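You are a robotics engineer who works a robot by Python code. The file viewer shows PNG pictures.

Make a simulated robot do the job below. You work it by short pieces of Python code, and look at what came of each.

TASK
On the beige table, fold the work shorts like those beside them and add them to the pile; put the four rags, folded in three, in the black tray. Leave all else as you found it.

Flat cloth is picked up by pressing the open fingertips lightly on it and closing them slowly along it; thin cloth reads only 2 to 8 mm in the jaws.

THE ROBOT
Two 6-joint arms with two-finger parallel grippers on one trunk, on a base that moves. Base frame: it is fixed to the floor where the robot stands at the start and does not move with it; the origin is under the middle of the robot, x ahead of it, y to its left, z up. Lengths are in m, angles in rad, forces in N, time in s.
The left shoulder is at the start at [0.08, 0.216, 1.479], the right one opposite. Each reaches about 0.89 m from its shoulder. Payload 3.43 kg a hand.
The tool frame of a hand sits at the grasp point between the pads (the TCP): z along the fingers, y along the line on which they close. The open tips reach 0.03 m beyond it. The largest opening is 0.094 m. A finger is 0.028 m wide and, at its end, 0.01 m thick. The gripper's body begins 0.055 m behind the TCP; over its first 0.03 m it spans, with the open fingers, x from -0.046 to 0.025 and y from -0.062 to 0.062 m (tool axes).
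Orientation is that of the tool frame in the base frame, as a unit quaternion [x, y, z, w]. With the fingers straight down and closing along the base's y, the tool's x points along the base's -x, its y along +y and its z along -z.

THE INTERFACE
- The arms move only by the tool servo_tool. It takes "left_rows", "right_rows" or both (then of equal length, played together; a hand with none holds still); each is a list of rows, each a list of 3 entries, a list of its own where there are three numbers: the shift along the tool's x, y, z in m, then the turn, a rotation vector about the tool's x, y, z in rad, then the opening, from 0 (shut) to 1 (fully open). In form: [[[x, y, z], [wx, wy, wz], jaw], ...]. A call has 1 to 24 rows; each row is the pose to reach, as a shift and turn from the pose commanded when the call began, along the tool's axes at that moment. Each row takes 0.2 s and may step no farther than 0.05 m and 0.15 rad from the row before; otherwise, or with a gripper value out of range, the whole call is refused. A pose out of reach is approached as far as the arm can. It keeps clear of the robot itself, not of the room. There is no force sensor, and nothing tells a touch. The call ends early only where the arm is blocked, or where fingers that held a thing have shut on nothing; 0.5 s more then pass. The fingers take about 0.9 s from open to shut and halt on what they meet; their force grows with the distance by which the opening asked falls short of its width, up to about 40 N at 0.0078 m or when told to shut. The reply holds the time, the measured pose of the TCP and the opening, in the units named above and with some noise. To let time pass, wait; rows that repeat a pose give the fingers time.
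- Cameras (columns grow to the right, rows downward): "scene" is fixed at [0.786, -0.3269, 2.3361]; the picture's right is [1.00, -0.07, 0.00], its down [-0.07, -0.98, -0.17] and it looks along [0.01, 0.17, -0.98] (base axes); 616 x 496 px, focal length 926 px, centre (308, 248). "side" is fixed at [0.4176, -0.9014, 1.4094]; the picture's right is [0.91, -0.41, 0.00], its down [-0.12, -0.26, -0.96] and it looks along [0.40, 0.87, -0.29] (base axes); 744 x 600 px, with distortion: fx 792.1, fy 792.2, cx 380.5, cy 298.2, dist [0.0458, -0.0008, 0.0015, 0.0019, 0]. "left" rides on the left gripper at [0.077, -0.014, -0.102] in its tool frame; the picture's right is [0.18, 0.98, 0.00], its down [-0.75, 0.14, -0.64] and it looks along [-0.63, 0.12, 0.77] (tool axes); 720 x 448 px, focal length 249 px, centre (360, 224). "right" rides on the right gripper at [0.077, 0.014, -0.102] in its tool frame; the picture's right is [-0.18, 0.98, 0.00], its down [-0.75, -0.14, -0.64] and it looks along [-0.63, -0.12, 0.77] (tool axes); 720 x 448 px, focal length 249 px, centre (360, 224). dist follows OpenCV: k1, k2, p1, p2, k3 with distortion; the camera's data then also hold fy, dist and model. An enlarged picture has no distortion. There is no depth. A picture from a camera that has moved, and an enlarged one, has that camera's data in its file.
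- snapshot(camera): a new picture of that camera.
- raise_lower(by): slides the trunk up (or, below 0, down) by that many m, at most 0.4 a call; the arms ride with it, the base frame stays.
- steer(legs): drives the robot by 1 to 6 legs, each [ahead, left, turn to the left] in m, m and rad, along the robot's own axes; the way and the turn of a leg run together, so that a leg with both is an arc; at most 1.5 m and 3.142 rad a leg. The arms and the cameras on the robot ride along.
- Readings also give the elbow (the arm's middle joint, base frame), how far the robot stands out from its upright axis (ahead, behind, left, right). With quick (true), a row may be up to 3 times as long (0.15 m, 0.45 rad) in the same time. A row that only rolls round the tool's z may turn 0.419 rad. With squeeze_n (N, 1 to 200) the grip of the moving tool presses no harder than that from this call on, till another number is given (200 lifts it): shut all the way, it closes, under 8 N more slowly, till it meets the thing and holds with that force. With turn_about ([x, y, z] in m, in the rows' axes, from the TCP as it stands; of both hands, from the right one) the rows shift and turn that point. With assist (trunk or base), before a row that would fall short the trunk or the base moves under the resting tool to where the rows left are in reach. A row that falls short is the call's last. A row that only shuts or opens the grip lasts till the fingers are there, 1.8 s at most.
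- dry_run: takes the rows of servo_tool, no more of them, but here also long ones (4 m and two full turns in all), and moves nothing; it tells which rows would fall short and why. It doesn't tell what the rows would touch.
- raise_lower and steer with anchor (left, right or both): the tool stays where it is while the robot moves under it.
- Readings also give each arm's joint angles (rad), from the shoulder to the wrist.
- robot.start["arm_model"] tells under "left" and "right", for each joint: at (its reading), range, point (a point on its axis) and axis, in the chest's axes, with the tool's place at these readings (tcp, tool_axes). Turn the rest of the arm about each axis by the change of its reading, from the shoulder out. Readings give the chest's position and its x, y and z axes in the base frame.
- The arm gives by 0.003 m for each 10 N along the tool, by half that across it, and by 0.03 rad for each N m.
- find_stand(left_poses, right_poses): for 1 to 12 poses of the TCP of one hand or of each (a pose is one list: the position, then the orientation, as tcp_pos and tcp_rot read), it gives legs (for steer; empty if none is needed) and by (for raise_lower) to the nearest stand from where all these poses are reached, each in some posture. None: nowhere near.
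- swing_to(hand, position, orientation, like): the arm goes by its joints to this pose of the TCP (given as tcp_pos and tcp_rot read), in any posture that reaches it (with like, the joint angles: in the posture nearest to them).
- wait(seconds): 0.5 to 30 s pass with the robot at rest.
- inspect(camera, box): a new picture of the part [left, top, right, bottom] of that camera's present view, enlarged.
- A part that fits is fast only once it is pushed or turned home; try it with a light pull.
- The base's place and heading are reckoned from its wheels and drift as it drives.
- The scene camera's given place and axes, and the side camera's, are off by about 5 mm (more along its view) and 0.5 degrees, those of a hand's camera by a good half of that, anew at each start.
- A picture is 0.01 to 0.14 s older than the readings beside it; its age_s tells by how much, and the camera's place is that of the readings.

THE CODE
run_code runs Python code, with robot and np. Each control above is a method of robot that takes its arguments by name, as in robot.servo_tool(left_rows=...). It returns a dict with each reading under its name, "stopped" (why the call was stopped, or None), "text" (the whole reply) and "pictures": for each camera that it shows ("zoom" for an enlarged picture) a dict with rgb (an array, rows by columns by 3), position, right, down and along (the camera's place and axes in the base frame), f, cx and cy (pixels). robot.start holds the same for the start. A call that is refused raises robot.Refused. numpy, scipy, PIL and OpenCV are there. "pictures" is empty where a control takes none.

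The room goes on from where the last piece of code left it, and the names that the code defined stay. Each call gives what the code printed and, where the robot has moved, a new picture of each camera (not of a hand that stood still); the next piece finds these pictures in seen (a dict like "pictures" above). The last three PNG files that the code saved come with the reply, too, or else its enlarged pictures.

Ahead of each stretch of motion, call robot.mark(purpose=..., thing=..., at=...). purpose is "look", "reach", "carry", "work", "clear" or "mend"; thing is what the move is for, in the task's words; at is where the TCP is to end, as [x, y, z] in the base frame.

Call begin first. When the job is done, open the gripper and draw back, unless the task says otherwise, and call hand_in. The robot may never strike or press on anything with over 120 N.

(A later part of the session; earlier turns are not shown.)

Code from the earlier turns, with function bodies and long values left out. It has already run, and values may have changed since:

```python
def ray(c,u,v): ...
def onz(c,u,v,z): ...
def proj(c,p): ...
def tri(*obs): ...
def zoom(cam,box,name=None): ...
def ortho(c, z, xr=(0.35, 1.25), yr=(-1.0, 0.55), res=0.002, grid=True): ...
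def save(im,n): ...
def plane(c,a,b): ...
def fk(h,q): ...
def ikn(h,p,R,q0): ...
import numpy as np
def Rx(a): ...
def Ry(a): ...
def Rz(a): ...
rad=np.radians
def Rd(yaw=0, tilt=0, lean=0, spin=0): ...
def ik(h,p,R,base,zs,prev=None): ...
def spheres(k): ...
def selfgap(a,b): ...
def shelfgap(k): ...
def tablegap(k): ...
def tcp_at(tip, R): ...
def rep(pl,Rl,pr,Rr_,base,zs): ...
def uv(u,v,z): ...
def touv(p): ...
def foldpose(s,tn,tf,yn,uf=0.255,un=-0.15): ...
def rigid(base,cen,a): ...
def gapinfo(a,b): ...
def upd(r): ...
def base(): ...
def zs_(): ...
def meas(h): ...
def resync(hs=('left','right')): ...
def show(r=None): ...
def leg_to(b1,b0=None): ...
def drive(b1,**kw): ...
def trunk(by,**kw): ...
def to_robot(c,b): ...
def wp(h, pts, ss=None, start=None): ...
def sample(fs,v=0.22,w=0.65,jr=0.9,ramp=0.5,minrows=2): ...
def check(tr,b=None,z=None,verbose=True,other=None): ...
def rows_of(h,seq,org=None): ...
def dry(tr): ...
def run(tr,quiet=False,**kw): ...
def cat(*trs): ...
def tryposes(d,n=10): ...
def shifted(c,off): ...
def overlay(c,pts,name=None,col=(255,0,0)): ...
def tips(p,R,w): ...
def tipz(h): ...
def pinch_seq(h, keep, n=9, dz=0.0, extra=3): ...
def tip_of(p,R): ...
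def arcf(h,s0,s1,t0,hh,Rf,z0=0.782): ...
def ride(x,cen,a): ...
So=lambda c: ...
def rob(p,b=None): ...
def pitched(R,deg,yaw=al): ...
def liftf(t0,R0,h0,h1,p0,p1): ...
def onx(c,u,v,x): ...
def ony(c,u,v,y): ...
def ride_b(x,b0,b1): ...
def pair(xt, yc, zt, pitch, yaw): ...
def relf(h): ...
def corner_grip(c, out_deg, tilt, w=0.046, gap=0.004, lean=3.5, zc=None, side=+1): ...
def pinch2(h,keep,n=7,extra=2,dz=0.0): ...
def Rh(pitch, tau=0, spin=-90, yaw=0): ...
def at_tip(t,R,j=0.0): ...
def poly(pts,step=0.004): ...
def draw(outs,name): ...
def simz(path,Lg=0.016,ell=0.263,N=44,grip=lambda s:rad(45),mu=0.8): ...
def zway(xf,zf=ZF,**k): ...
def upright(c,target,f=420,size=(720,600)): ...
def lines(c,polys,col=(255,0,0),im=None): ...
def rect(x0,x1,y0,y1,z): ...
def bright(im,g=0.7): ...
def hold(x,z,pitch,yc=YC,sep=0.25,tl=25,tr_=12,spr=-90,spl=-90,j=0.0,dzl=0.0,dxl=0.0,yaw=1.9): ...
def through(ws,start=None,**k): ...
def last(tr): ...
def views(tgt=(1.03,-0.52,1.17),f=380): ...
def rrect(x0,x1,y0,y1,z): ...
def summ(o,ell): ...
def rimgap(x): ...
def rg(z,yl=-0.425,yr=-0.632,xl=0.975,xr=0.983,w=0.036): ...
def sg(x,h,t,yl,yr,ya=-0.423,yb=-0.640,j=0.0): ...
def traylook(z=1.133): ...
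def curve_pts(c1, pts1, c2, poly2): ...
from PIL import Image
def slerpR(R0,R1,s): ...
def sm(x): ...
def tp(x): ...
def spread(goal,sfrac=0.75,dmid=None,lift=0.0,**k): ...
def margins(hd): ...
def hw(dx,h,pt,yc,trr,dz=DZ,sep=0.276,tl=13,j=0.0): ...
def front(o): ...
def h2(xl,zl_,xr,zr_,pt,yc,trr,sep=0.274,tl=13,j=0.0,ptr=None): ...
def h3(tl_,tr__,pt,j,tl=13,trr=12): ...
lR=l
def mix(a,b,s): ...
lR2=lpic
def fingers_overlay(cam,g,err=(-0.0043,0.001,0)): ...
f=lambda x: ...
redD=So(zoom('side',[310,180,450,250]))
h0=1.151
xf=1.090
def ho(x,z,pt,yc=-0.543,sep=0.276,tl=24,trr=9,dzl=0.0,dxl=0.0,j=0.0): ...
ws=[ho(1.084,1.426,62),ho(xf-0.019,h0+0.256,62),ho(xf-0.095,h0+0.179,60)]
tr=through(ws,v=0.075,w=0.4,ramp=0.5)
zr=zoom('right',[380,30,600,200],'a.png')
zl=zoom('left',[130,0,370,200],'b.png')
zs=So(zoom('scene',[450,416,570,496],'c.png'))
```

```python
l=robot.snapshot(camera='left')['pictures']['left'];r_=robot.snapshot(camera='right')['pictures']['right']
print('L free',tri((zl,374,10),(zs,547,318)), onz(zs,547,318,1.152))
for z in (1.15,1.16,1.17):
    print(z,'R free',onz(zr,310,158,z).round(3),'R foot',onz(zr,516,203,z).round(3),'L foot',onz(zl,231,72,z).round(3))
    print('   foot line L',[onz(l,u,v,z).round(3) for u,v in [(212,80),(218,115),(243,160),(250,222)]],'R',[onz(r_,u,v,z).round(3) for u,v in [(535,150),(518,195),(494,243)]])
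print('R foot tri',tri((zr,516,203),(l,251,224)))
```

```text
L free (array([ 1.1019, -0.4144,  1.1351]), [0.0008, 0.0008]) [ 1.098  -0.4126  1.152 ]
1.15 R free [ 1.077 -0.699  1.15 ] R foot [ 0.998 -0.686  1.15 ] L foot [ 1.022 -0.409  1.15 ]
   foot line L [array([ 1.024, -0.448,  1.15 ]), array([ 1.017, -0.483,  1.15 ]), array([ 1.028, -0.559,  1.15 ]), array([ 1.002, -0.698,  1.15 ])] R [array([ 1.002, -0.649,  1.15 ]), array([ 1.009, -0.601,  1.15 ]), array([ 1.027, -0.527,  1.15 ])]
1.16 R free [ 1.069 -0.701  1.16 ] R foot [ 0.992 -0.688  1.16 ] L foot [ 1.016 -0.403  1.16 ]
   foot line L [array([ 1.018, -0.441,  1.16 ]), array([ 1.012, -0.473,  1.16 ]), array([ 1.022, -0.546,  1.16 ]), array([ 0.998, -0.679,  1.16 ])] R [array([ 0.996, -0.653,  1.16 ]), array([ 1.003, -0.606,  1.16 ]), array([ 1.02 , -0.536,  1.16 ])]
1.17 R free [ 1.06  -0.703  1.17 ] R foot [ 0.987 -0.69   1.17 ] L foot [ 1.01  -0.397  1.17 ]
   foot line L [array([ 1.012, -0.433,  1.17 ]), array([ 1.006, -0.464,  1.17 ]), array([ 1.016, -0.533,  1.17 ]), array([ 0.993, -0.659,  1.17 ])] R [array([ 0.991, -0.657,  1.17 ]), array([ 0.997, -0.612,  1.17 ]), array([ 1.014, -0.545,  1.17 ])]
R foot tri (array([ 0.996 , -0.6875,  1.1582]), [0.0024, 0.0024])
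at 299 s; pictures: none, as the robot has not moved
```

```python
def h4(xl,zl_,xr,zr_,pt,yl=-0.405,yr=-0.681,tl=24,trr=9,j=0.0,spl=-90,spr=90):
    return dict(left=at_tip((xl,yl,zl_),Rh(pt,tl,spl,1.9),j),right=at_tip((xr,yr,zr_),Rh(pt,trr,spr,1.9),j))
ws=[h4(0.992,1.320,0.997,1.323,60),h4(1.016,1.304,1.016,1.308,60),h4(1.056,1.260,1.052,1.265,60),h4(1.095,1.218,1.089,1.221,61,yl=-0.406,yr=-0.680)]
tr=through(ws,v=0.07,w=0.4,ramp=0.5)
check(tr);print(min(rimgap(a) for a in tr['left']),min(rimgap(a) for a in tr['right']))
if 'every row' in dry(tr)['text'] and min(rimgap(a) for a in tr['left']+tr['right'])>0.007:
    robot.mark(purpose="work",thing="orange rag",at=[float(v) for v in ws[-1]['right'][0]])
    r=run(tr)
    zs=So(zoom('scene',[450,416,590,496],'c.png'))
```

```text
14 rows {'self': (0.197, 0), 'Lreach': (0.037, 13), 'Llim': (0.715, 0), 'Lshelf': (0.085, 13), 'Ltable': (0.397, 1), 'Lsing': (0.79, 13), 'Rreach': (0.024, 13), 'Rlim': (0.688, 0), 'Rshelf': (0.089, 13), 'Rtable': (0.414, 1), 'Rsing': (0.815, 13), 'L-dq': (-0.064, 11), 'R-dq': (-0.07, 11)}
0.023958843490795738 0.03383244505371875
DRY: every row is in reach
t 302.4 base [ 0.2714 -0.1253 -0.217 ] zs 1.429 | L [ 1.0688 -0.3952  1.2304] err(mm) [-1.8 -0.6 -0.9] 0.2deg w 0.0018 | R [ 1.0633 -0.677   1.2344] err(mm) [ 0.4 -0.8 -1. ] 0.2deg w 0.0018
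at 302 s; pictures: scene, right, left, side, c.png
```

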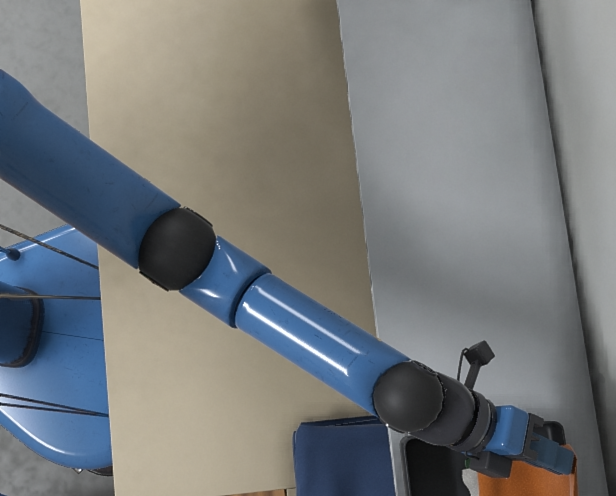

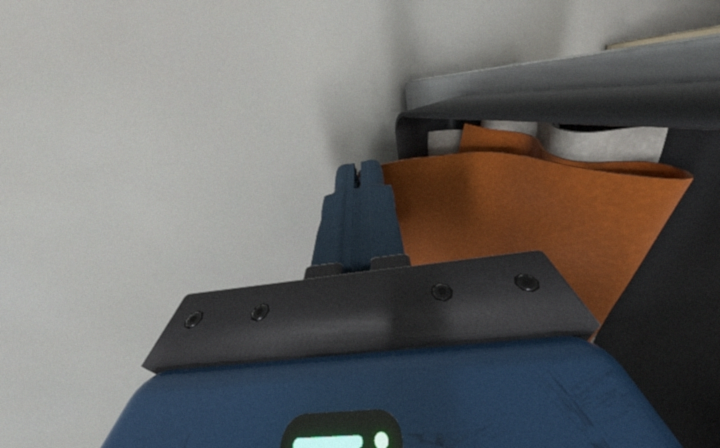

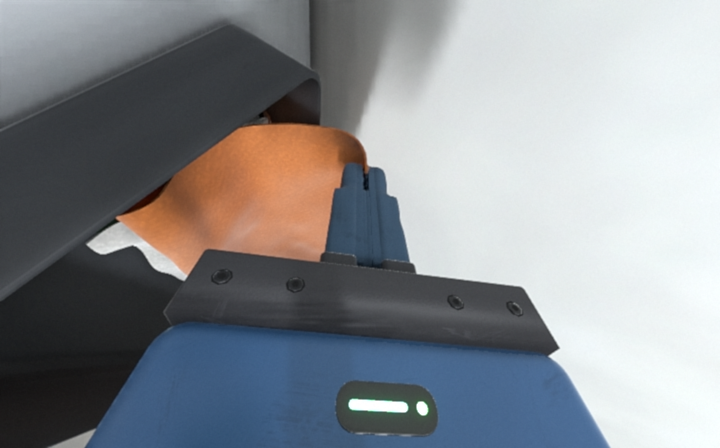

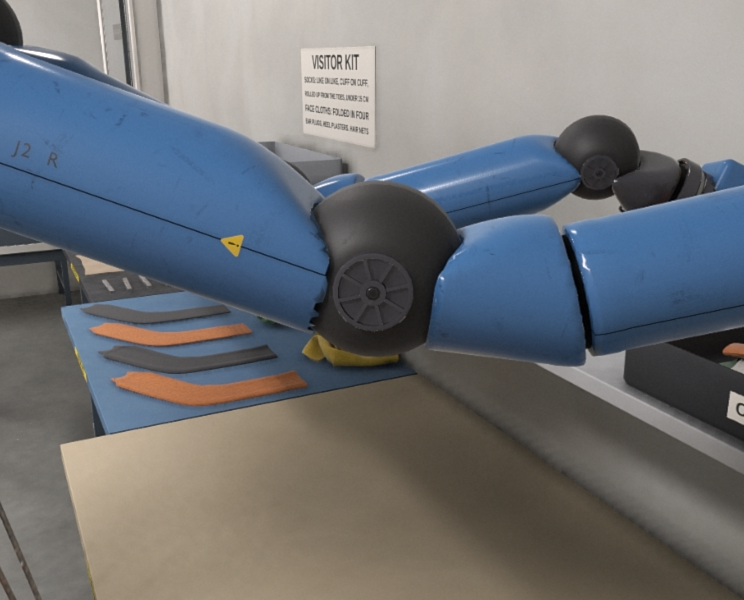

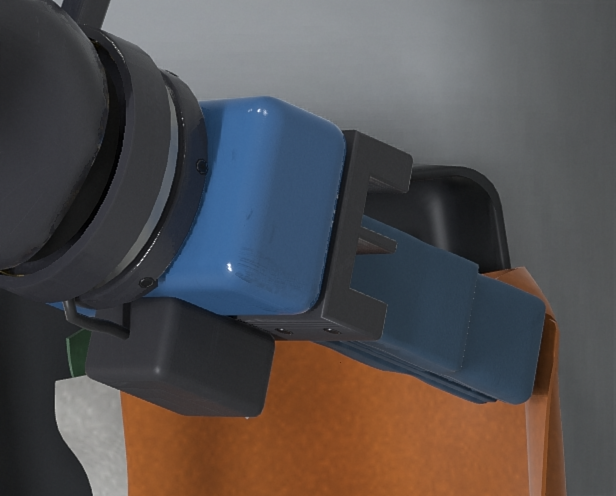

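```python
l=robot.snapshot(camera='left')['pictures']['left'];r_=robot.snapshot(camera='right')['pictures']['right']
for z in (1.15,1.156,1.162):
    print(z,'fold L',onz(l,117,217,z).round(3),onz(l,185,274,z).round(3),'scene',onz(zs,122,395,z).round(3),onz(zs,128,490,z).round(3),'fold R',[onz(r_,u,v,z).round(3) for u,v in [(693,178),(650,250),(600,328)]],'free R',onz(r_,464,124,z).round(3))
print('right edge y=-0.688',[ony(r_,u,v,-0.688).round(3) for u,v in [(383,163),(430,158),(480,151),(520,155)]])
print('right edge z=1.16',[onz(r_,u,v,1.16).round(3) for u,v in [(430,158),(480,151),(520,155),(600,170)]])
print('left edge y=-0.395',[ony(l,u,v,-0.395).round(3) for u,v in [(366,155),(350,135),(320,126),(280,123),(245,127)]])
zr=zoom('right',[380,90,720,260],'a.png')
```

```text
1.15 fold L [ 1.002 -0.394  1.15 ] [ 0.997 -0.469  1.15 ] scene [ 0.999 -0.42   1.15 ] [ 0.998 -0.446  1.15 ] fold R [array([ 0.98 , -0.692,  1.15 ]), array([ 0.98 , -0.661,  1.15 ]), array([ 0.982, -0.609,  1.15 ])] free R [ 1.076 -0.7    1.15 ]
1.156 fold L [ 1.002 -0.388  1.156] [ 0.998 -0.458  1.156] scene [ 0.998 -0.419  1.156] [ 0.997 -0.445  1.156] fold R [array([ 0.979, -0.694,  1.156]), array([ 0.979, -0.665,  1.156]), array([ 0.981, -0.615,  1.156])] free R [ 1.071 -0.702  1.156]
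1.162 fold L [ 1.002 -0.381  1.162] [ 0.998 -0.447  1.162] scene [ 0.997 -0.419  1.162] [ 0.996 -0.445  1.162] fold R [array([ 0.978, -0.697,  1.162]), array([ 0.978, -0.669,  1.162]), array([ 0.98 , -0.622,  1.162])] free R [ 1.065 -0.704  1.162]
right edge y=-0.688 [array([ 1.091, -0.688,  1.202]), array([ 1.074, -0.688,  1.179]), array([ 1.059, -0.688,  1.155]), array([ 1.039, -0.688,  1.149])]
right edge z=1.16 [array([ 1.096, -0.678,  1.16 ]), array([ 1.055, -0.69 ,  1.16 ]), array([ 1.032, -0.692,  1.16 ]), array([ 1.001, -0.693,  1.16 ])]
left edge y=-0.395 [array([ 1.105, -0.395,  1.211]), array([ 1.112, -0.395,  1.195]), array([ 1.105, -0.395,  1.178]), array([ 1.09 , -0.395,  1.16 ]), array([ 1.075, -0.395,  1.148])]
at 302 s; pictures: a.png
```

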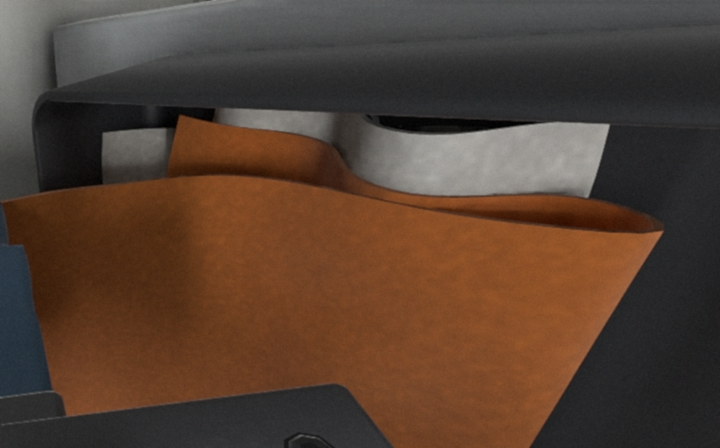

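```python
ws=[h4(1.072,1.206,1.078,1.204,58,yl=-0.407,yr=-0.680),h4(1.044,1.194,1.048,1.191,52,yl=-0.408,yr=-0.680),h4(1.026,1.187,1.024,1.185,46,yl=-0.409,yr=-0.680)]
tr=through(ws,v=0.05,w=0.3,ramp=0.5)
check(tr);print([round(rimgap(a),3) for a in tr['left']],[round(rimgap(a),3) for a in tr['right']])
if min(rimgap(a) for a in tr['left']+tr['right'])>0.007 and 'every row' in dry(tr)['text']:
    robot.mark(purpose="work",thing="orange rag",at=[float(v) for v in ws[-1]['left'][0]])
    r=run(tr)
    zl=zoom('left',[220,70,440,230],'a.png');zr=zoom('right',[290,90,530,250],'b.png');zs=So(zoom('scene',[460,426,570,496],'c.png'))
```

```text
10 rows {'self': (0.198, 5), 'Lreach': (0.039, 0), 'Llim': (0.861, 0), 'Lshelf': (0.059, 9), 'Ltable': (0.398, 7), 'Lsing': (0.801, 0), 'Rreach': (0.024, 0), 'Rlim': (0.713, 0), 'Rshelf': (0.057, 9), 'Rtable': (0.421, 8), 'Rsing': (0.82, 0), 'L-dq': (-0.049, 7), 'R-dq': (-0.059, 7)}
[0.023, 0.022, 0.02, 0.018, 0.017, 0.017, 0.017, 0.017, 0.016, 0.016] [0.031, 0.026, 0.019, 0.015, 0.013, 0.011, 0.01, 0.01, 0.01, 0.01]
DRY: every row is in reach
t 305.0 base [ 0.2714 -0.1254 -0.217 ] zs 1.429 | L [ 1.0047 -0.3969  1.2052] err(mm) [-1.2  0.6 -0.8] 0.3deg w 0.0018 | R [ 1.0027 -0.6765  1.2048] err(mm) [ 0.2 -0.5 -0.8] 0.3deg w 0.0018
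at 305 s; pictures: scene, right, left, side, a.png, b.png, c.png
```

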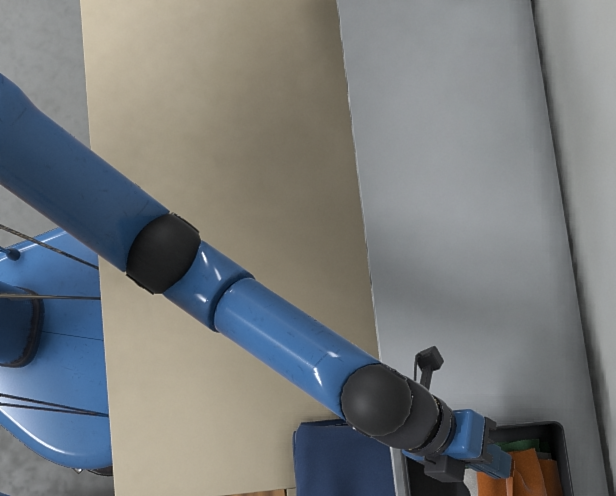

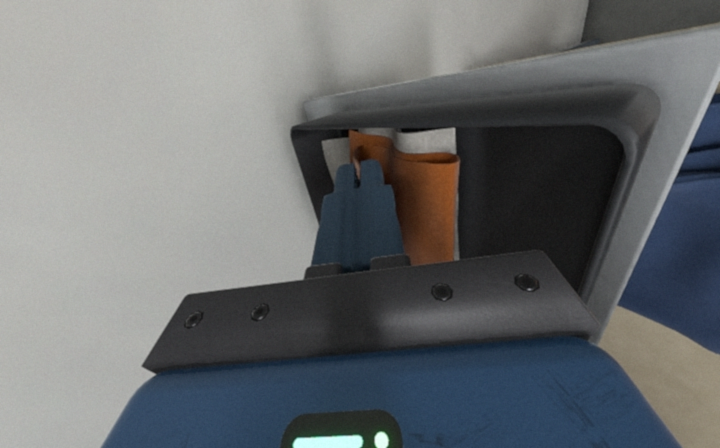

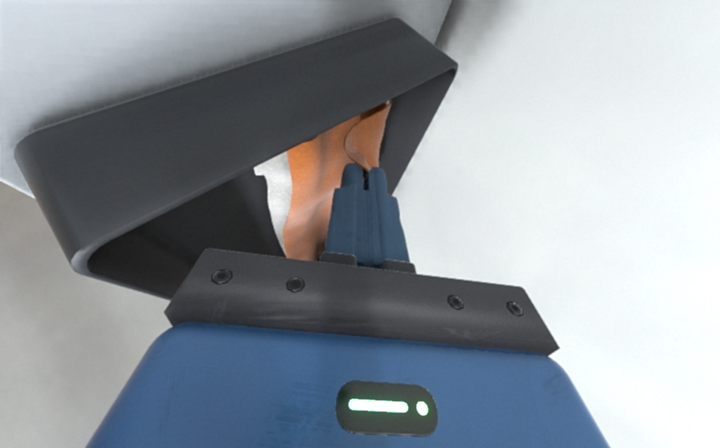

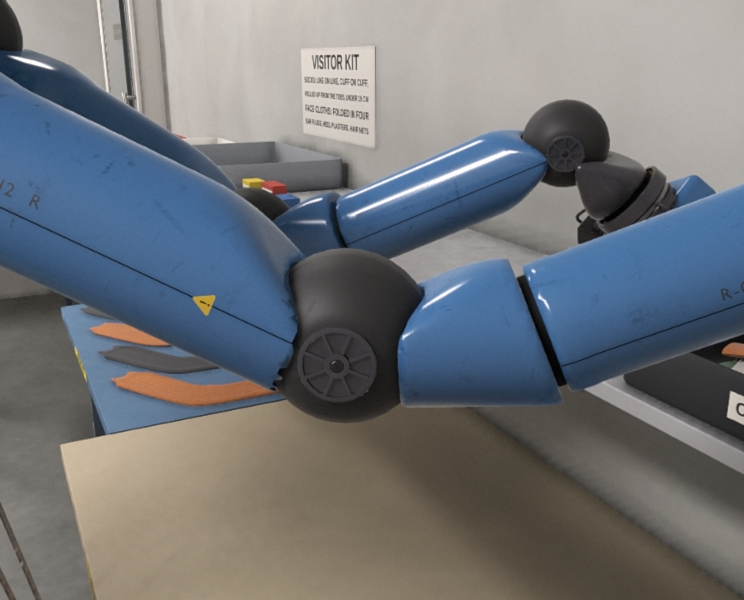

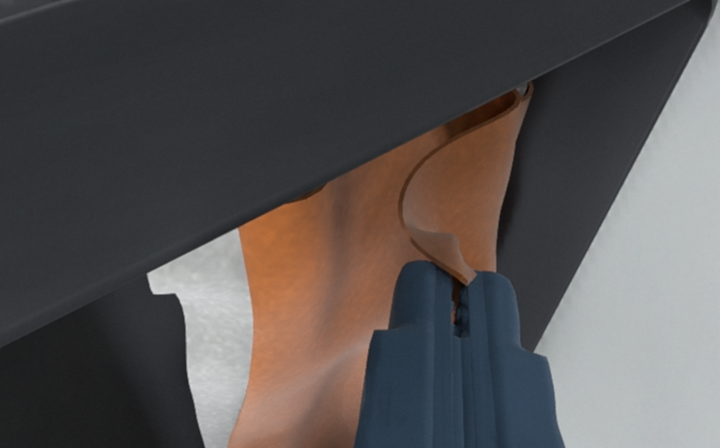

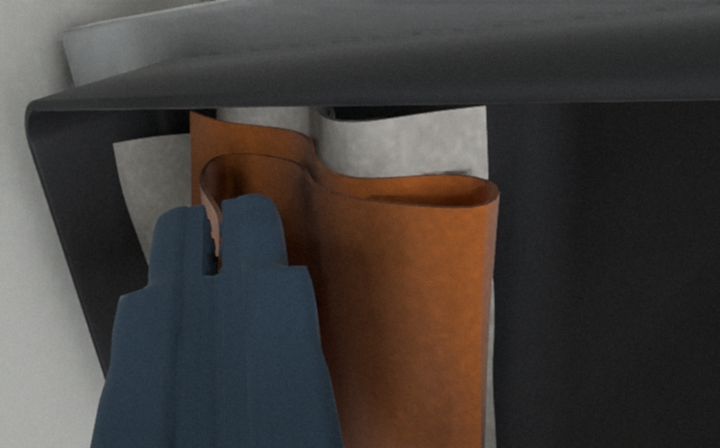

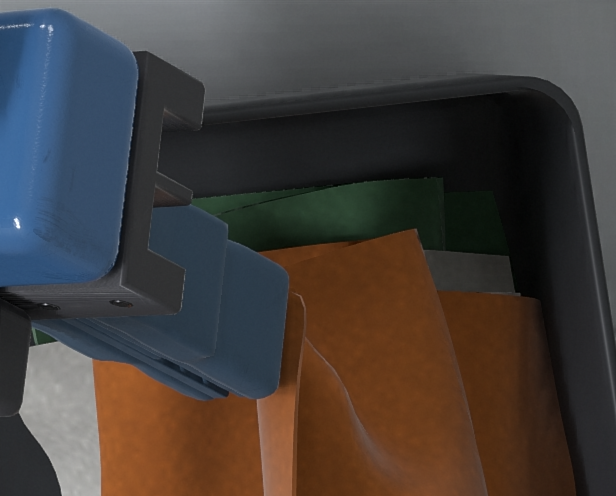

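```python
def rel(a,j=0.22,dz=0.003,n=4):
    return {h:[(a[h][0]+np.array([-0.001,0,dz])*s,a[h][1],j*s) for s in ([0.5]+[1]*(n-1))] for h in a}
a=h4(1.007,1.181,1.011,1.179,38,yl=-0.410,yr=-0.679)
t1=through([a],v=0.04,w=0.3,ramp=0.4)
t2=rel(a)
c=h4(0.985,1.202,0.987,1.201,38,yl=-0.403,yr=-0.677,j=0.25)
d=h4(0.965,1.262,0.968,1.262,42,yl=-0.39,yr=-0.66,j=0.3)
t3=through([c,d],start=last(t2),v=0.1,w=0.4,ramp=0.5)
print([min(rimgap(x) for x in t[h]) for t in (t1,t2,t3) for h in t]);check(cat(cat(t1,t2),t3))
if min(rimgap(x) for t in (t1,t2,t3) for h in t for x in t[h])>0.007:
    robot.mark(purpose="work",thing="orange rag",at=[float(v) for v in a['right'][0]])
    r=run(t1)
    zl=zoom('left',[220,70,440,230],'a.png');zr=zoom('right',[290,90,530,250],'b.png')
    robot.mark(purpose="clear",thing="orange rag",at=[float(v) for v in d['right'][0]])
    r=run(cat(t2,t3))
```

```text
[0.015299348129226118, 0.010525345336452222, 0.013761135135876856, 0.011815485173494737, 0.013641839056710646, 0.012054879923955156]
17 rows {'self': (0.183, 16), 'Lreach': (0.065, 4), 'Llim': (0.493, 16), 'Lshelf': (0.054, 4), 'Ltable': (0.39, 13), 'Lsing': (1.153, 0), 'Rreach': (0.044, 4), 'Rlim': (0.431, 16), 'Rshelf': (0.053, 4), 'Rtable': (0.413, 14), 'Rsing': (1.206, 0), 'L-dq': (-0.07, 11), 'R-dq': (-0.079, 11)}
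t 306.3 base [ 0.2714 -0.1254 -0.217 ] zs 1.429 | L [ 0.9887 -0.3977  1.2017] err(mm) [-1.   0.7 -0.9] 0.1deg w 0.0018 | R [ 0.9934 -0.6754  1.2016] err(mm) [ 0.8 -0.5 -0.7] 0.4deg w 0.0018
t 309.1 base [ 0.2714 -0.1254 -0.217 ] zs 1.429 | L [ 0.9452 -0.3775  1.2817] err(mm) [-1.1  0.9 -0.7] 0.1deg w 0.0276 | R [ 0.9488 -0.656   1.2835] err(mm) [ 0.8 -0.  -0.5] 0.5deg w 0.0288
at 309 s; pictures: scene, right, left, side, a.png, b.png
```

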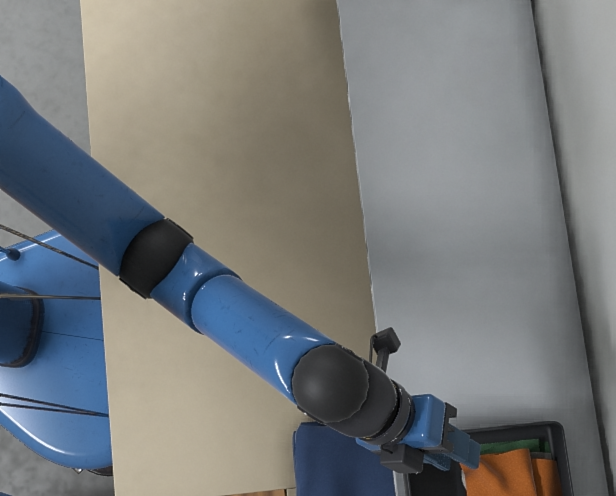

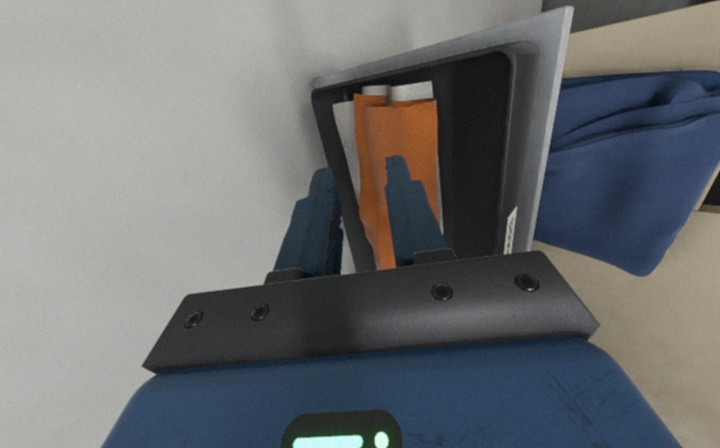

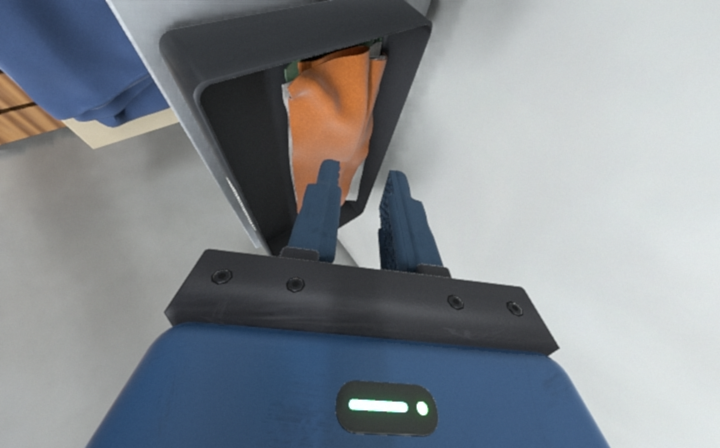

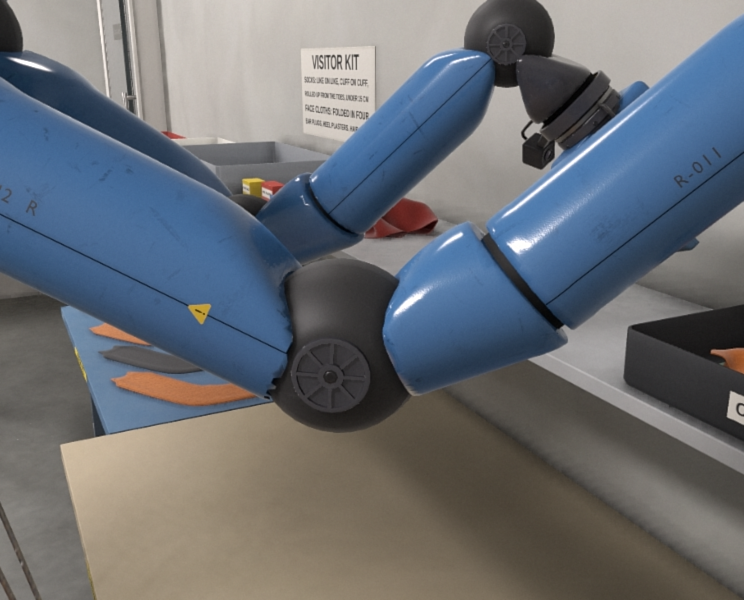

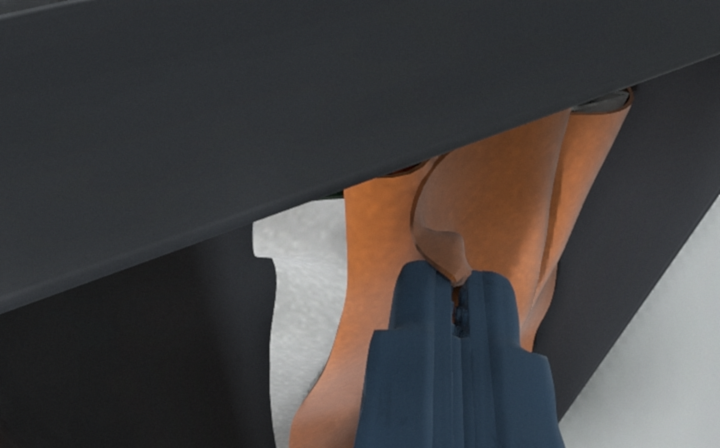

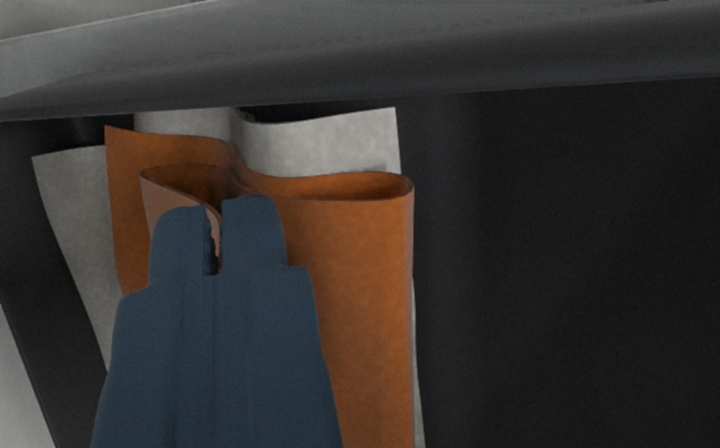

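```python
zl=zoom('left',[250,25,420,215],'a.png');zr=zoom('right',[310,65,480,280],'b.png');zs=So(zoom('scene',[440,416,570,496],'c.png'))
zsd=So(zoom('side',[680,320,744,390]))
```

```text
at 309 s; pictures: a.png, b.png, c.png
```

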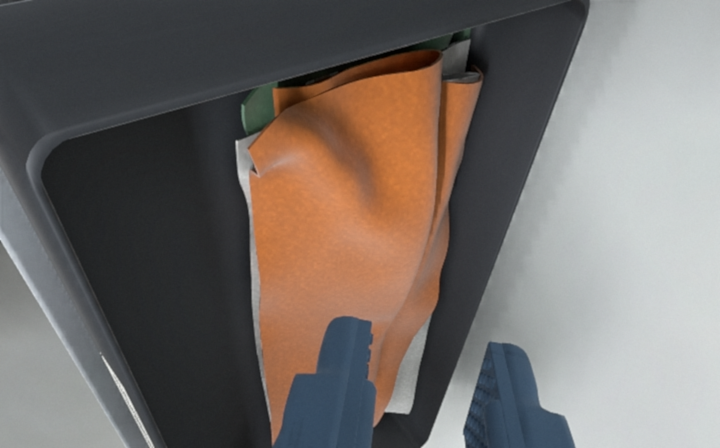

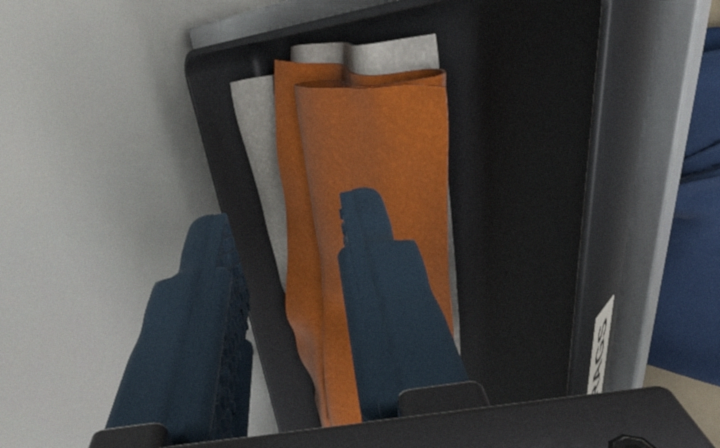

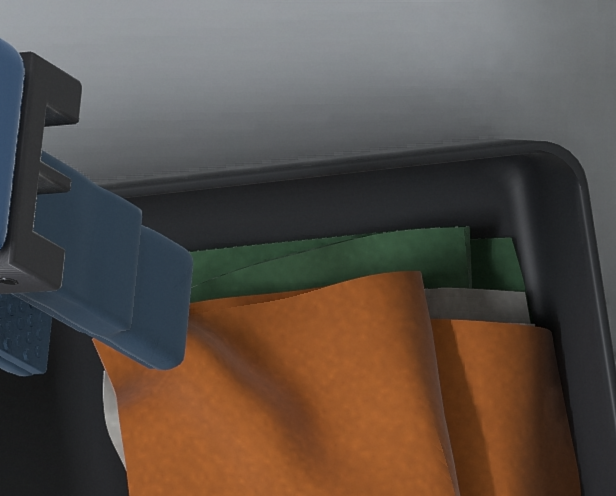

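```python
print('far fold L',tri((zl,441,54),(zs,421,272)),'free L',tri((zl,483,75),(zs,552,330)),'top corner L',tri((zl,250,148),(zs,93,340)))
for z in (1.152,1.16):
    print(z,'front',[onz(zl,u,v,z).round(3) for u,v in [(252,200),(260,290),(268,380)]],[onz(zr,u,v,z).round(3) for u,v in [(447,86),(450,200),(455,340)]])
    print(z,'rear',[onz(zl,u,v,z).round(3) for u,v in [(465,150),(449,230),(438,300),(400,370)]],[onz(zr,u,v,z).round(3) for u,v in [(274,60),(280,180),(287,310),(318,400)]])
    print(z,'farfold',[onz(zl,u,v,z).round(3) for u,v in [(438,180),(425,250),(395,320)]],[onz(zr,u,v,z).round(3) for u,v in [(294,86),(315,220),(323,380)]])
Image.fromarray(redD['rgb']).save('a.png')
v1=upright(lR2,(1.0,0.38,1.13),f=420);save(bright(v1['rgb']),'b.png')
```

```text
far fold L (array([ 1.0682, -0.3944,  1.1425]), [0.0012, 0.0012]) free L (array([ 1.1027, -0.4123,  1.1368]), [0.0013, 0.0013]) top corner L (array([ 0.979 , -0.4053,  1.1498]), [0.0018, 0.0018])
1.152 front [array([ 0.979, -0.423,  1.152]), array([ 0.98 , -0.47 ,  1.152]), array([ 0.982, -0.539,  1.152])] [array([ 0.978, -0.683,  1.152]), array([ 0.976, -0.636,  1.152]), array([ 0.973, -0.563,  1.152])]
1.152 rear [array([ 1.088, -0.433,  1.152]), array([ 1.093, -0.481,  1.152]), array([ 1.103, -0.539,  1.152]), array([ 1.086, -0.601,  1.152])] [array([ 1.072, -0.699,  1.152]), array([ 1.082, -0.638,  1.152]), array([ 1.097, -0.547,  1.152]), array([ 1.081, -0.474,  1.152])]
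1.152 farfold [array([ 1.075, -0.445,  1.152]), array([ 1.079, -0.488,  1.152]), array([ 1.069, -0.539,  1.152])] [array([ 1.061, -0.687,  1.152]), array([ 1.059, -0.616,  1.152]), array([ 1.073, -0.496,  1.152])]
1.16 front [array([ 0.975, -0.416,  1.16 ]), array([ 0.976, -0.46 ,  1.16 ]), array([ 0.977, -0.526,  1.16 ])] [array([ 0.973, -0.684,  1.16 ]), array([ 0.972, -0.64 ,  1.16 ]), array([ 0.969, -0.569,  1.16 ])]
1.16 rear [array([ 1.078, -0.425,  1.16 ]), array([ 1.083, -0.47 ,  1.16 ]), array([ 1.092, -0.526,  1.16 ]), array([ 1.076, -0.585,  1.16 ])] [array([ 1.064, -0.7  ,  1.16 ]), array([ 1.074, -0.641,  1.16 ]), array([ 1.088, -0.553,  1.16 ]), array([ 1.073, -0.483,  1.16 ])]
1.16 farfold [array([ 1.066, -0.436,  1.16 ]), array([ 1.07 , -0.478,  1.16 ]), array([ 1.06 , -0.526,  1.16 ])] [array([ 1.053, -0.688,  1.16 ]), array([ 1.052, -0.62 ,  1.16 ]), array([ 1.065, -0.505,  1.16 ])]
at 309 s; pictures: a.png, b.png
```

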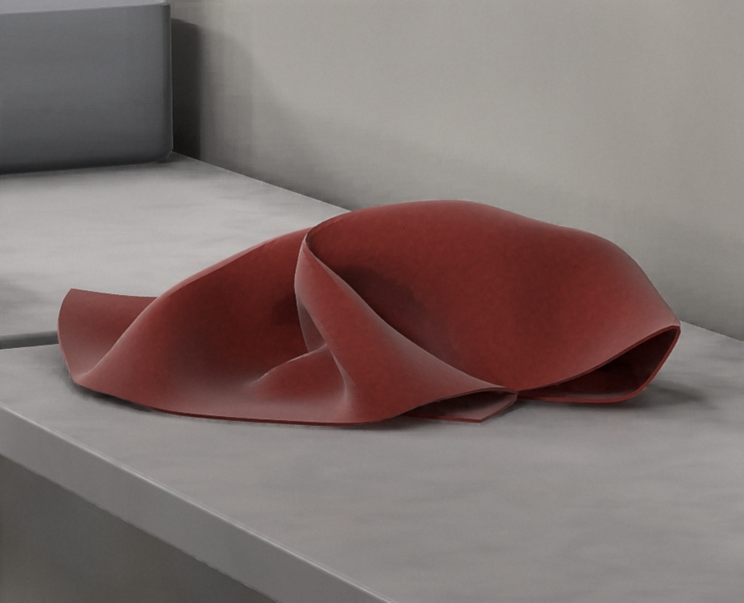

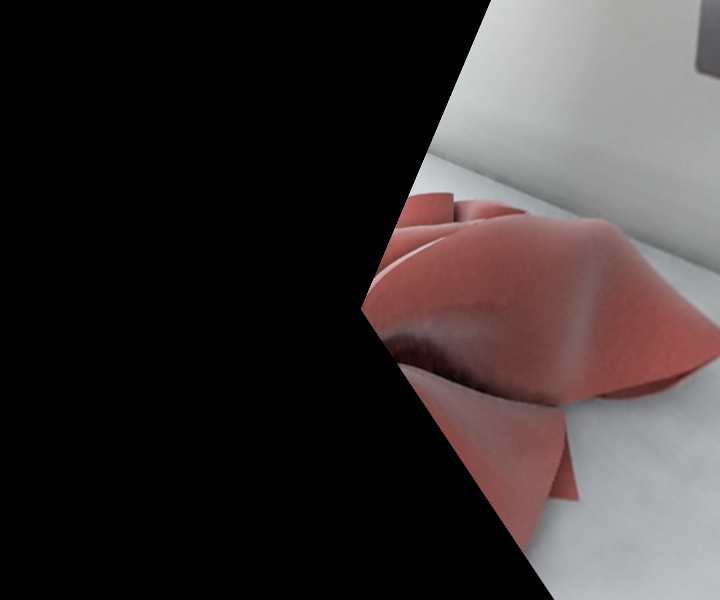

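```python
def h5(xl,zl_,xr,zr_,pt,j=0.0): return h4(xl,zl_,xr,zr_,pt,yl=-0.447,yr=-0.565,tl=20,trr=6,j=j)
w0=h5(1.035,1.215,1.037,1.215,47,0.08);w1=h5(1.057,1.178,1.056,1.180,48);w2=h5(1.058,1.158,1.056,1.159,48);w3=h5(1.088,1.157,1.076,1.159,48)
t1=through([w0,w1,w2],v=0.08,w=0.4,ramp=0.5)
t2=through([w3],start=w2,v=0.03,ramp=0.4)
check(cat(t1,t2));print([round(rimgap(x),3) for x in t1['left']+t2['left']],min(rimgap(x) for x in t1['right']+t2['right']))
print(dry(cat(t1,t2))['text'])
```

```text
23 rows {'self': (0.05, 9), 'Lreach': (-0.013, 22), 'Llim': (0.183, 22), 'Lshelf': (0.028, 21), 'Ltable': (0.396, 0), 'Lsing': (0.665, 22), 'Rreach': (0.045, 22), 'Rlim': (0.432, 0), 'Rshelf': (0.031, 22), 'Rtable': (0.392, 14), 'Rsing': (1.071, 22), 'L-dq': (-0.153, 18), 'R-dq': (-0.056, 10)}
[0.062, 0.062, 0.062, 0.063, 0.064, 0.066, 0.064, 0.057, 0.049, 0.039, 0.03, 0.024, 0.019, 0.013, 0.012, 0.012, 0.012, 0.013, 0.013, 0.012, 0.007, 0.003, 0.002] 0.01687181418143857
DRY: left hand would fall short: row 19, 20, 21, 22, 23 (row 19: the arm is stretched; short by 0.005 m and 0.0 rad; no clear posture reaches the last pose from here; it does with the base 0.1 m ahead and 0.0 to the left; with assist the robot looks for a place from which the rows are in reach)
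left hand would fall short: row 19, 20, 21, 22, 23 (row 19: the arm is stretched; short by 0.005 m and 0.0 rad; no clear posture reaches the last pose from here; it does with the base 0.1 m ahead and 0.0 to the left; with assist the robot looks for a place from which the rows are in reach)
at 309 s; pictures: scene, side
```

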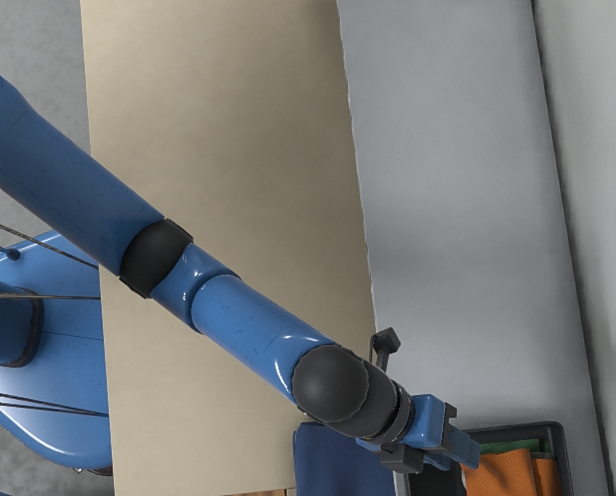

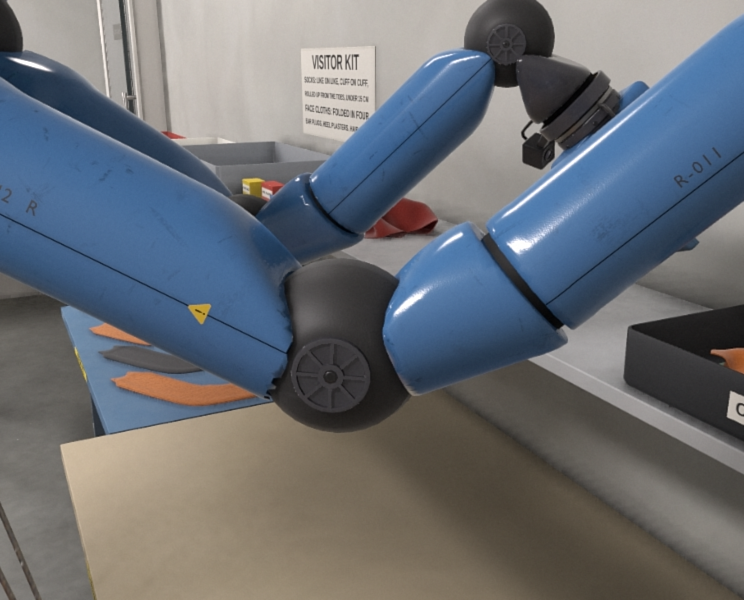

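```python
print('foot',onz(redD,75,380,1.1225),onz(redD,150,405,1.1225),onz(redD,350,423,1.1225))
for y in (0.42,0.45,0.48,0.51): 
    P=ony(redD,70,289,y);print(P,proj(lR,P[None])[0])
print('far flap edge',[onz(lR,u,v,z).round(3) for z in (1.125,1.14) for u,v in [(720,38),(680,52),(647,65),(600,85)]])
print('shelf end',[onz(lR,u,v,1.121).round(3) for u,v in [(645,67),(570,110),(505,155)]])
print(curve_pts(lR,[(718,38),(700,45),(680,52)],redD,[(70,289),(110,295),(158,297)]))
```

```text
foot [0.8993 0.3816 1.1225] [0.9075 0.335  1.1225] [0.9552 0.284  1.1225]
[0.9124 0.42   1.1453] [791.2022 -41.3312]
[0.9234 0.45   1.1393] [795.1658  -4.6262]
[0.9345 0.48   1.1334] [798.161   23.1116]
[0.9455 0.51   1.1274] [800.5042  44.8106]
far flap edge [array([0.954, 0.47 , 1.125]), array([0.967, 0.462, 1.125]), array([0.979, 0.457, 1.125]), array([1.002, 0.448, 1.125]), array([0.945, 0.45 , 1.14 ]), array([0.956, 0.443, 1.14 ]), array([0.967, 0.438, 1.14 ]), array([0.988, 0.43 , 1.14 ])]
shelf end [array([0.984, 0.462, 1.121]), array([1.036, 0.46 , 1.121]), array([1.132, 0.471, 1.121])]
[[0.9493 0.4575 1.1336 0.0001]
 [0.9547 0.4553 1.1333 0.    ]
 [0.9578 0.4501 1.1344 0.002 ]]
at 309 s; pictures: none, as the robot has not moved
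```

```python
gl=at_tip((0.905,0.455,1.215),Rd(18,36),0.42)
ml=at_tip((0.985,0.02,1.28),Rz(rad(-2))@Ry(rad(-50))@Rd(-45),0.36)
Rp=Rd(0,31)
def rp(x,z,yaw=0,y=-0.487): return at_tip((x,y,z),Rd(yaw,31,0),0.85)
gr=rp(1.058,1.195)
mr=at_tip((1.0,-0.585,1.265),Rz(rad(-2))@Ry(rad(-40))@Rd(45),0.55)
tr=through([dict(left=ml,right=mr),dict(left=gl,right=gr)],v=0.24,w=0.7,ramp=0.6)
check(tr);print([round(rimgap(x),3) for x in tr['right']])
for x,z in ((1.062,1.156),(1.088,1.156)):
    check(dict(right=[rp(x,z)]*2),other=None);print(rimgap(rp(x,z)))
```

```text
21 rows {'self': (0.191, 0), 'Lreach': (0.13, 0), 'Llim': (0.114, 14), 'Lshelf': (0.089, 20), 'Ltable': (0.324, 9), 'Lsing': (1.53, 0), 'Rreach': (0.035, 20), 'Rlim': (0.389, 7), 'Rshelf': (0.07, 20), 'Rtable': (0.416, 0), 'Rsing': (1.449, 20), 'L-dq': (-0.101, 2), 'R-dq': (-0.1, 11)}
[0.07, 0.071, 0.071, 0.071, 0.071, 0.072, 0.073, 0.074, 0.077, 0.08, 0.083, 0.086, 0.089, 0.092, 0.095, 0.093, 0.08, 0.067, 0.053, 0.045, 0.041]
2 rows {'self': (0.027, 0), 'Rreach': (0.028, 0), 'Rlim': (0.653, 0), 'Rshelf': (0.031, 1), 'Rtable': (0.427, 0), 'Rsing': (1.354, 1), 'R-dq': (-0.0, 1)}
0.028081710290170484
2 rows {'self': (0.028, 1), 'Rreach': (0.003, 1), 'Rlim': (0.361, 0), 'Rshelf': (0.031, 1), 'Rtable': (0.427, 0), 'Rsing': (1.146, 0), 'R-dq': (-0.0, 1)}
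0.002081710290170461
at 309 s; pictures: none, as the robot has not moved
```

```python
def rp(x,z,yaw=0,y=-0.487): return at_tip((x,y,z),Rd(yaw,33,0),0.85)
gr=rp(1.056,1.19)
tr=through([dict(left=ml,right=mr),dict(left=gl,right=gr)],v=0.24,w=0.7,ramp=0.6)
check(tr)
if 'every row' in dry(tr)['text']:
    robot.mark(purpose="reach",thing="red rag",at=[float(v) for v in gl[0]])
    r=run(tr)
```

```text
21 rows {'self': (0.191, 0), 'Lreach': (0.13, 0), 'Llim': (0.114, 14), 'Lshelf': (0.089, 20), 'Ltable': (0.324, 9), 'Lsing': (1.53, 0), 'Rreach': (0.043, 20), 'Rlim': (0.389, 7), 'Rshelf': (0.065, 20), 'Rtable': (0.416, 0), 'Rsing': (1.439, 20), 'L-dq': (-0.101, 2), 'R-dq': (-0.1, 11)}
DRY: every row is in reach
t 314.5 base [ 0.2714 -0.1253 -0.217 ] zs 1.429 | L [0.8852 0.4498 1.2394] err(mm) [-3.   0.2  0.1] 0.5deg w 0.0396 | R [ 1.0402 -0.4876  1.214 ] err(mm) [ 0.5 -0.6 -1.2] 0.3deg w 0.0798
at 315 s; pictures: scene, right, left, side
```

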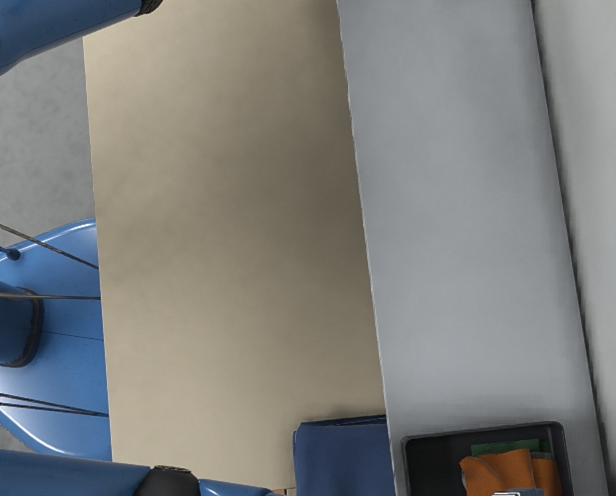

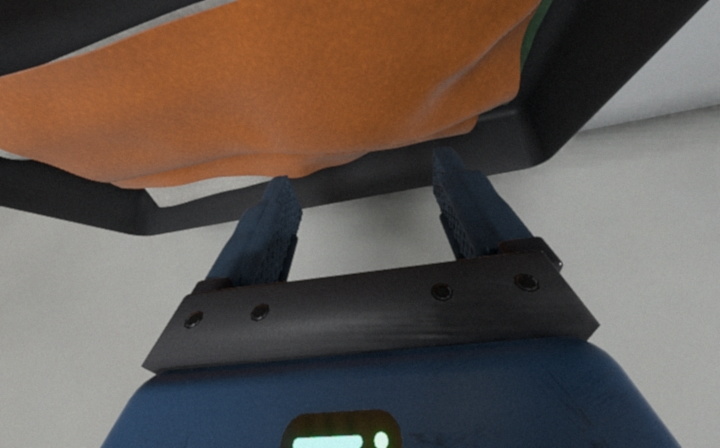

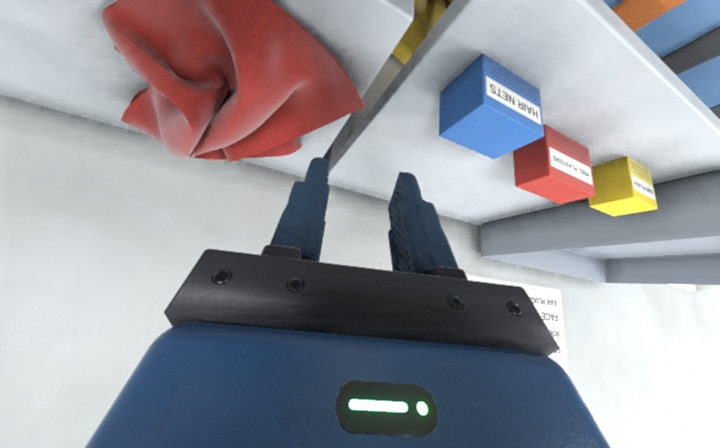

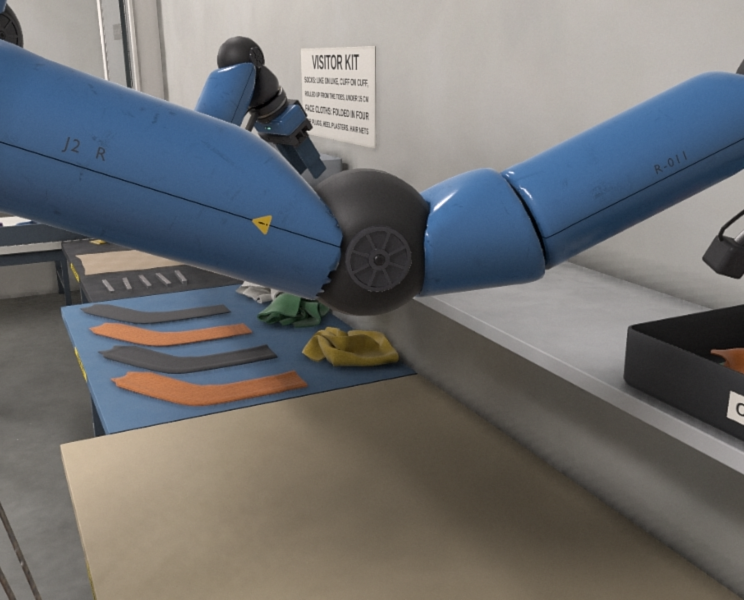

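```python
r_=robot.snapshot(camera='right')['pictures']['right']
zr=zoom('right',[200,60,560,220],'a.png')
lr3=zoom('left',[270,20,450,170],'b.png')
zs=So(zoom('scene',[440,416,570,496],'c.png'))
```

```text
at 315 s; pictures: a.png, b.png, c.png
```

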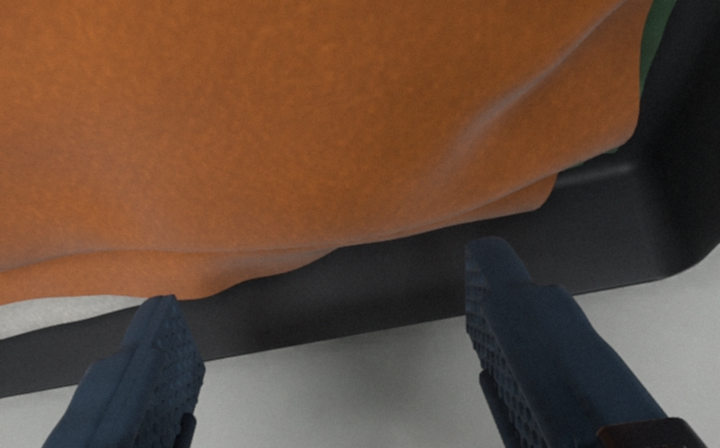

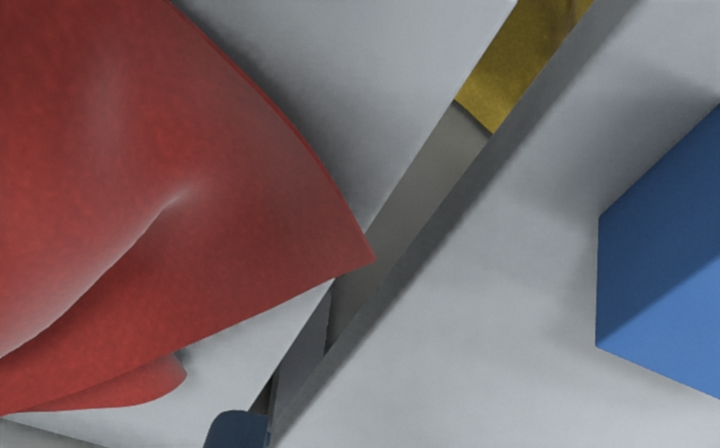

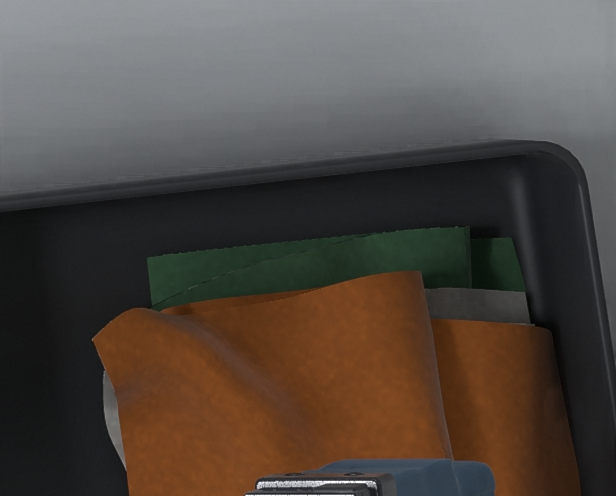

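```python
print(curve_pts(zr,[(634,135),(560,171),(500,196),(440,220)],zs,[(421,272),(432,330),(441,395),(452,455)]))
for x in (1.06,1.07): print(x,[onx(zr,u,v,x).round(3) for u,v in [(500,196),(440,220),(340,244),(240,250),(150,250),(50,260)]])
print('rear',[onx(zr,u,v,1.098).round(3) for u,v in [(540,208),(400,237),(300,268),(200,298),(100,296)]])
print('red corner',tri((lr3,375,260),(redD,70,289)))
print(curve_pts(lr3,[(340,195),(290,125),(230,58),(175,2)],redD,[(70,289),(59,315),(59,340),(68,368),(75,383),(150,405),(350,423)]))
print('shelf end',[onz(lr3,u,v,1.121).round(3) for u,v in [(515,0),(455,98),(365,232),(250,410)]],'other',[onz(lr3,u,v,1.121).round(3) for u,v in [(640,0),(480,180),(290,430)]])
print('box',onz(lr3,598,217,1.121),onz(lr3,720,103,1.121))
```

```text
[[ 1.0618 -0.3899  1.1473  0.0067]
 [ 1.0673 -0.404   1.1466  0.0001]
 [ 1.0668 -0.4247  1.1523  0.    ]
 [ 1.0676 -0.4433  1.1561  0.0017]]
1.06 [array([ 1.06 , -0.427,  1.157]), array([ 1.06 , -0.446,  1.162]), array([ 1.06 , -0.479,  1.164]), array([ 1.06 , -0.512,  1.159]), array([ 1.06 , -0.545,  1.153]), array([ 1.06 , -0.583,  1.149])]
1.07 [array([ 1.07 , -0.424,  1.15 ]), array([ 1.07 , -0.445,  1.155]), array([ 1.07 , -0.479,  1.157]), array([ 1.07 , -0.515,  1.152]), array([ 1.07 , -0.55 ,  1.145]), array([ 1.07 , -0.591,  1.142])]
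rear [array([ 1.098, -0.401,  1.139]), array([ 1.098, -0.456,  1.141]), array([ 1.098, -0.498,  1.147]), array([ 1.098, -0.542,  1.152]), array([ 1.098, -0.587,  1.143])]
red corner (array([0.9285, 0.4637, 1.1367]), [0.0001, 0.0001])
[[0.9189 0.4481 1.1317 0.0001]
 [0.9325 0.4362 1.1044 0.    ]
 [0.9164 0.4158 1.1122 0.    ]
 [0.9064 0.4012 1.1173 0.    ]]
shelf end [array([0.867, 0.46 , 1.121]), array([0.89 , 0.462, 1.121]), array([0.938, 0.464, 1.121]), array([1.055, 0.469, 1.121])] other [array([0.854, 0.481, 1.121]), array([0.906, 0.48 , 1.121]), array([1.06 , 0.49 , 1.121])]
box [0.8985 0.5128 1.121 ] [0.8606 0.5114 1.121 ]
at 315 s; pictures: none, as the robot has not moved
```

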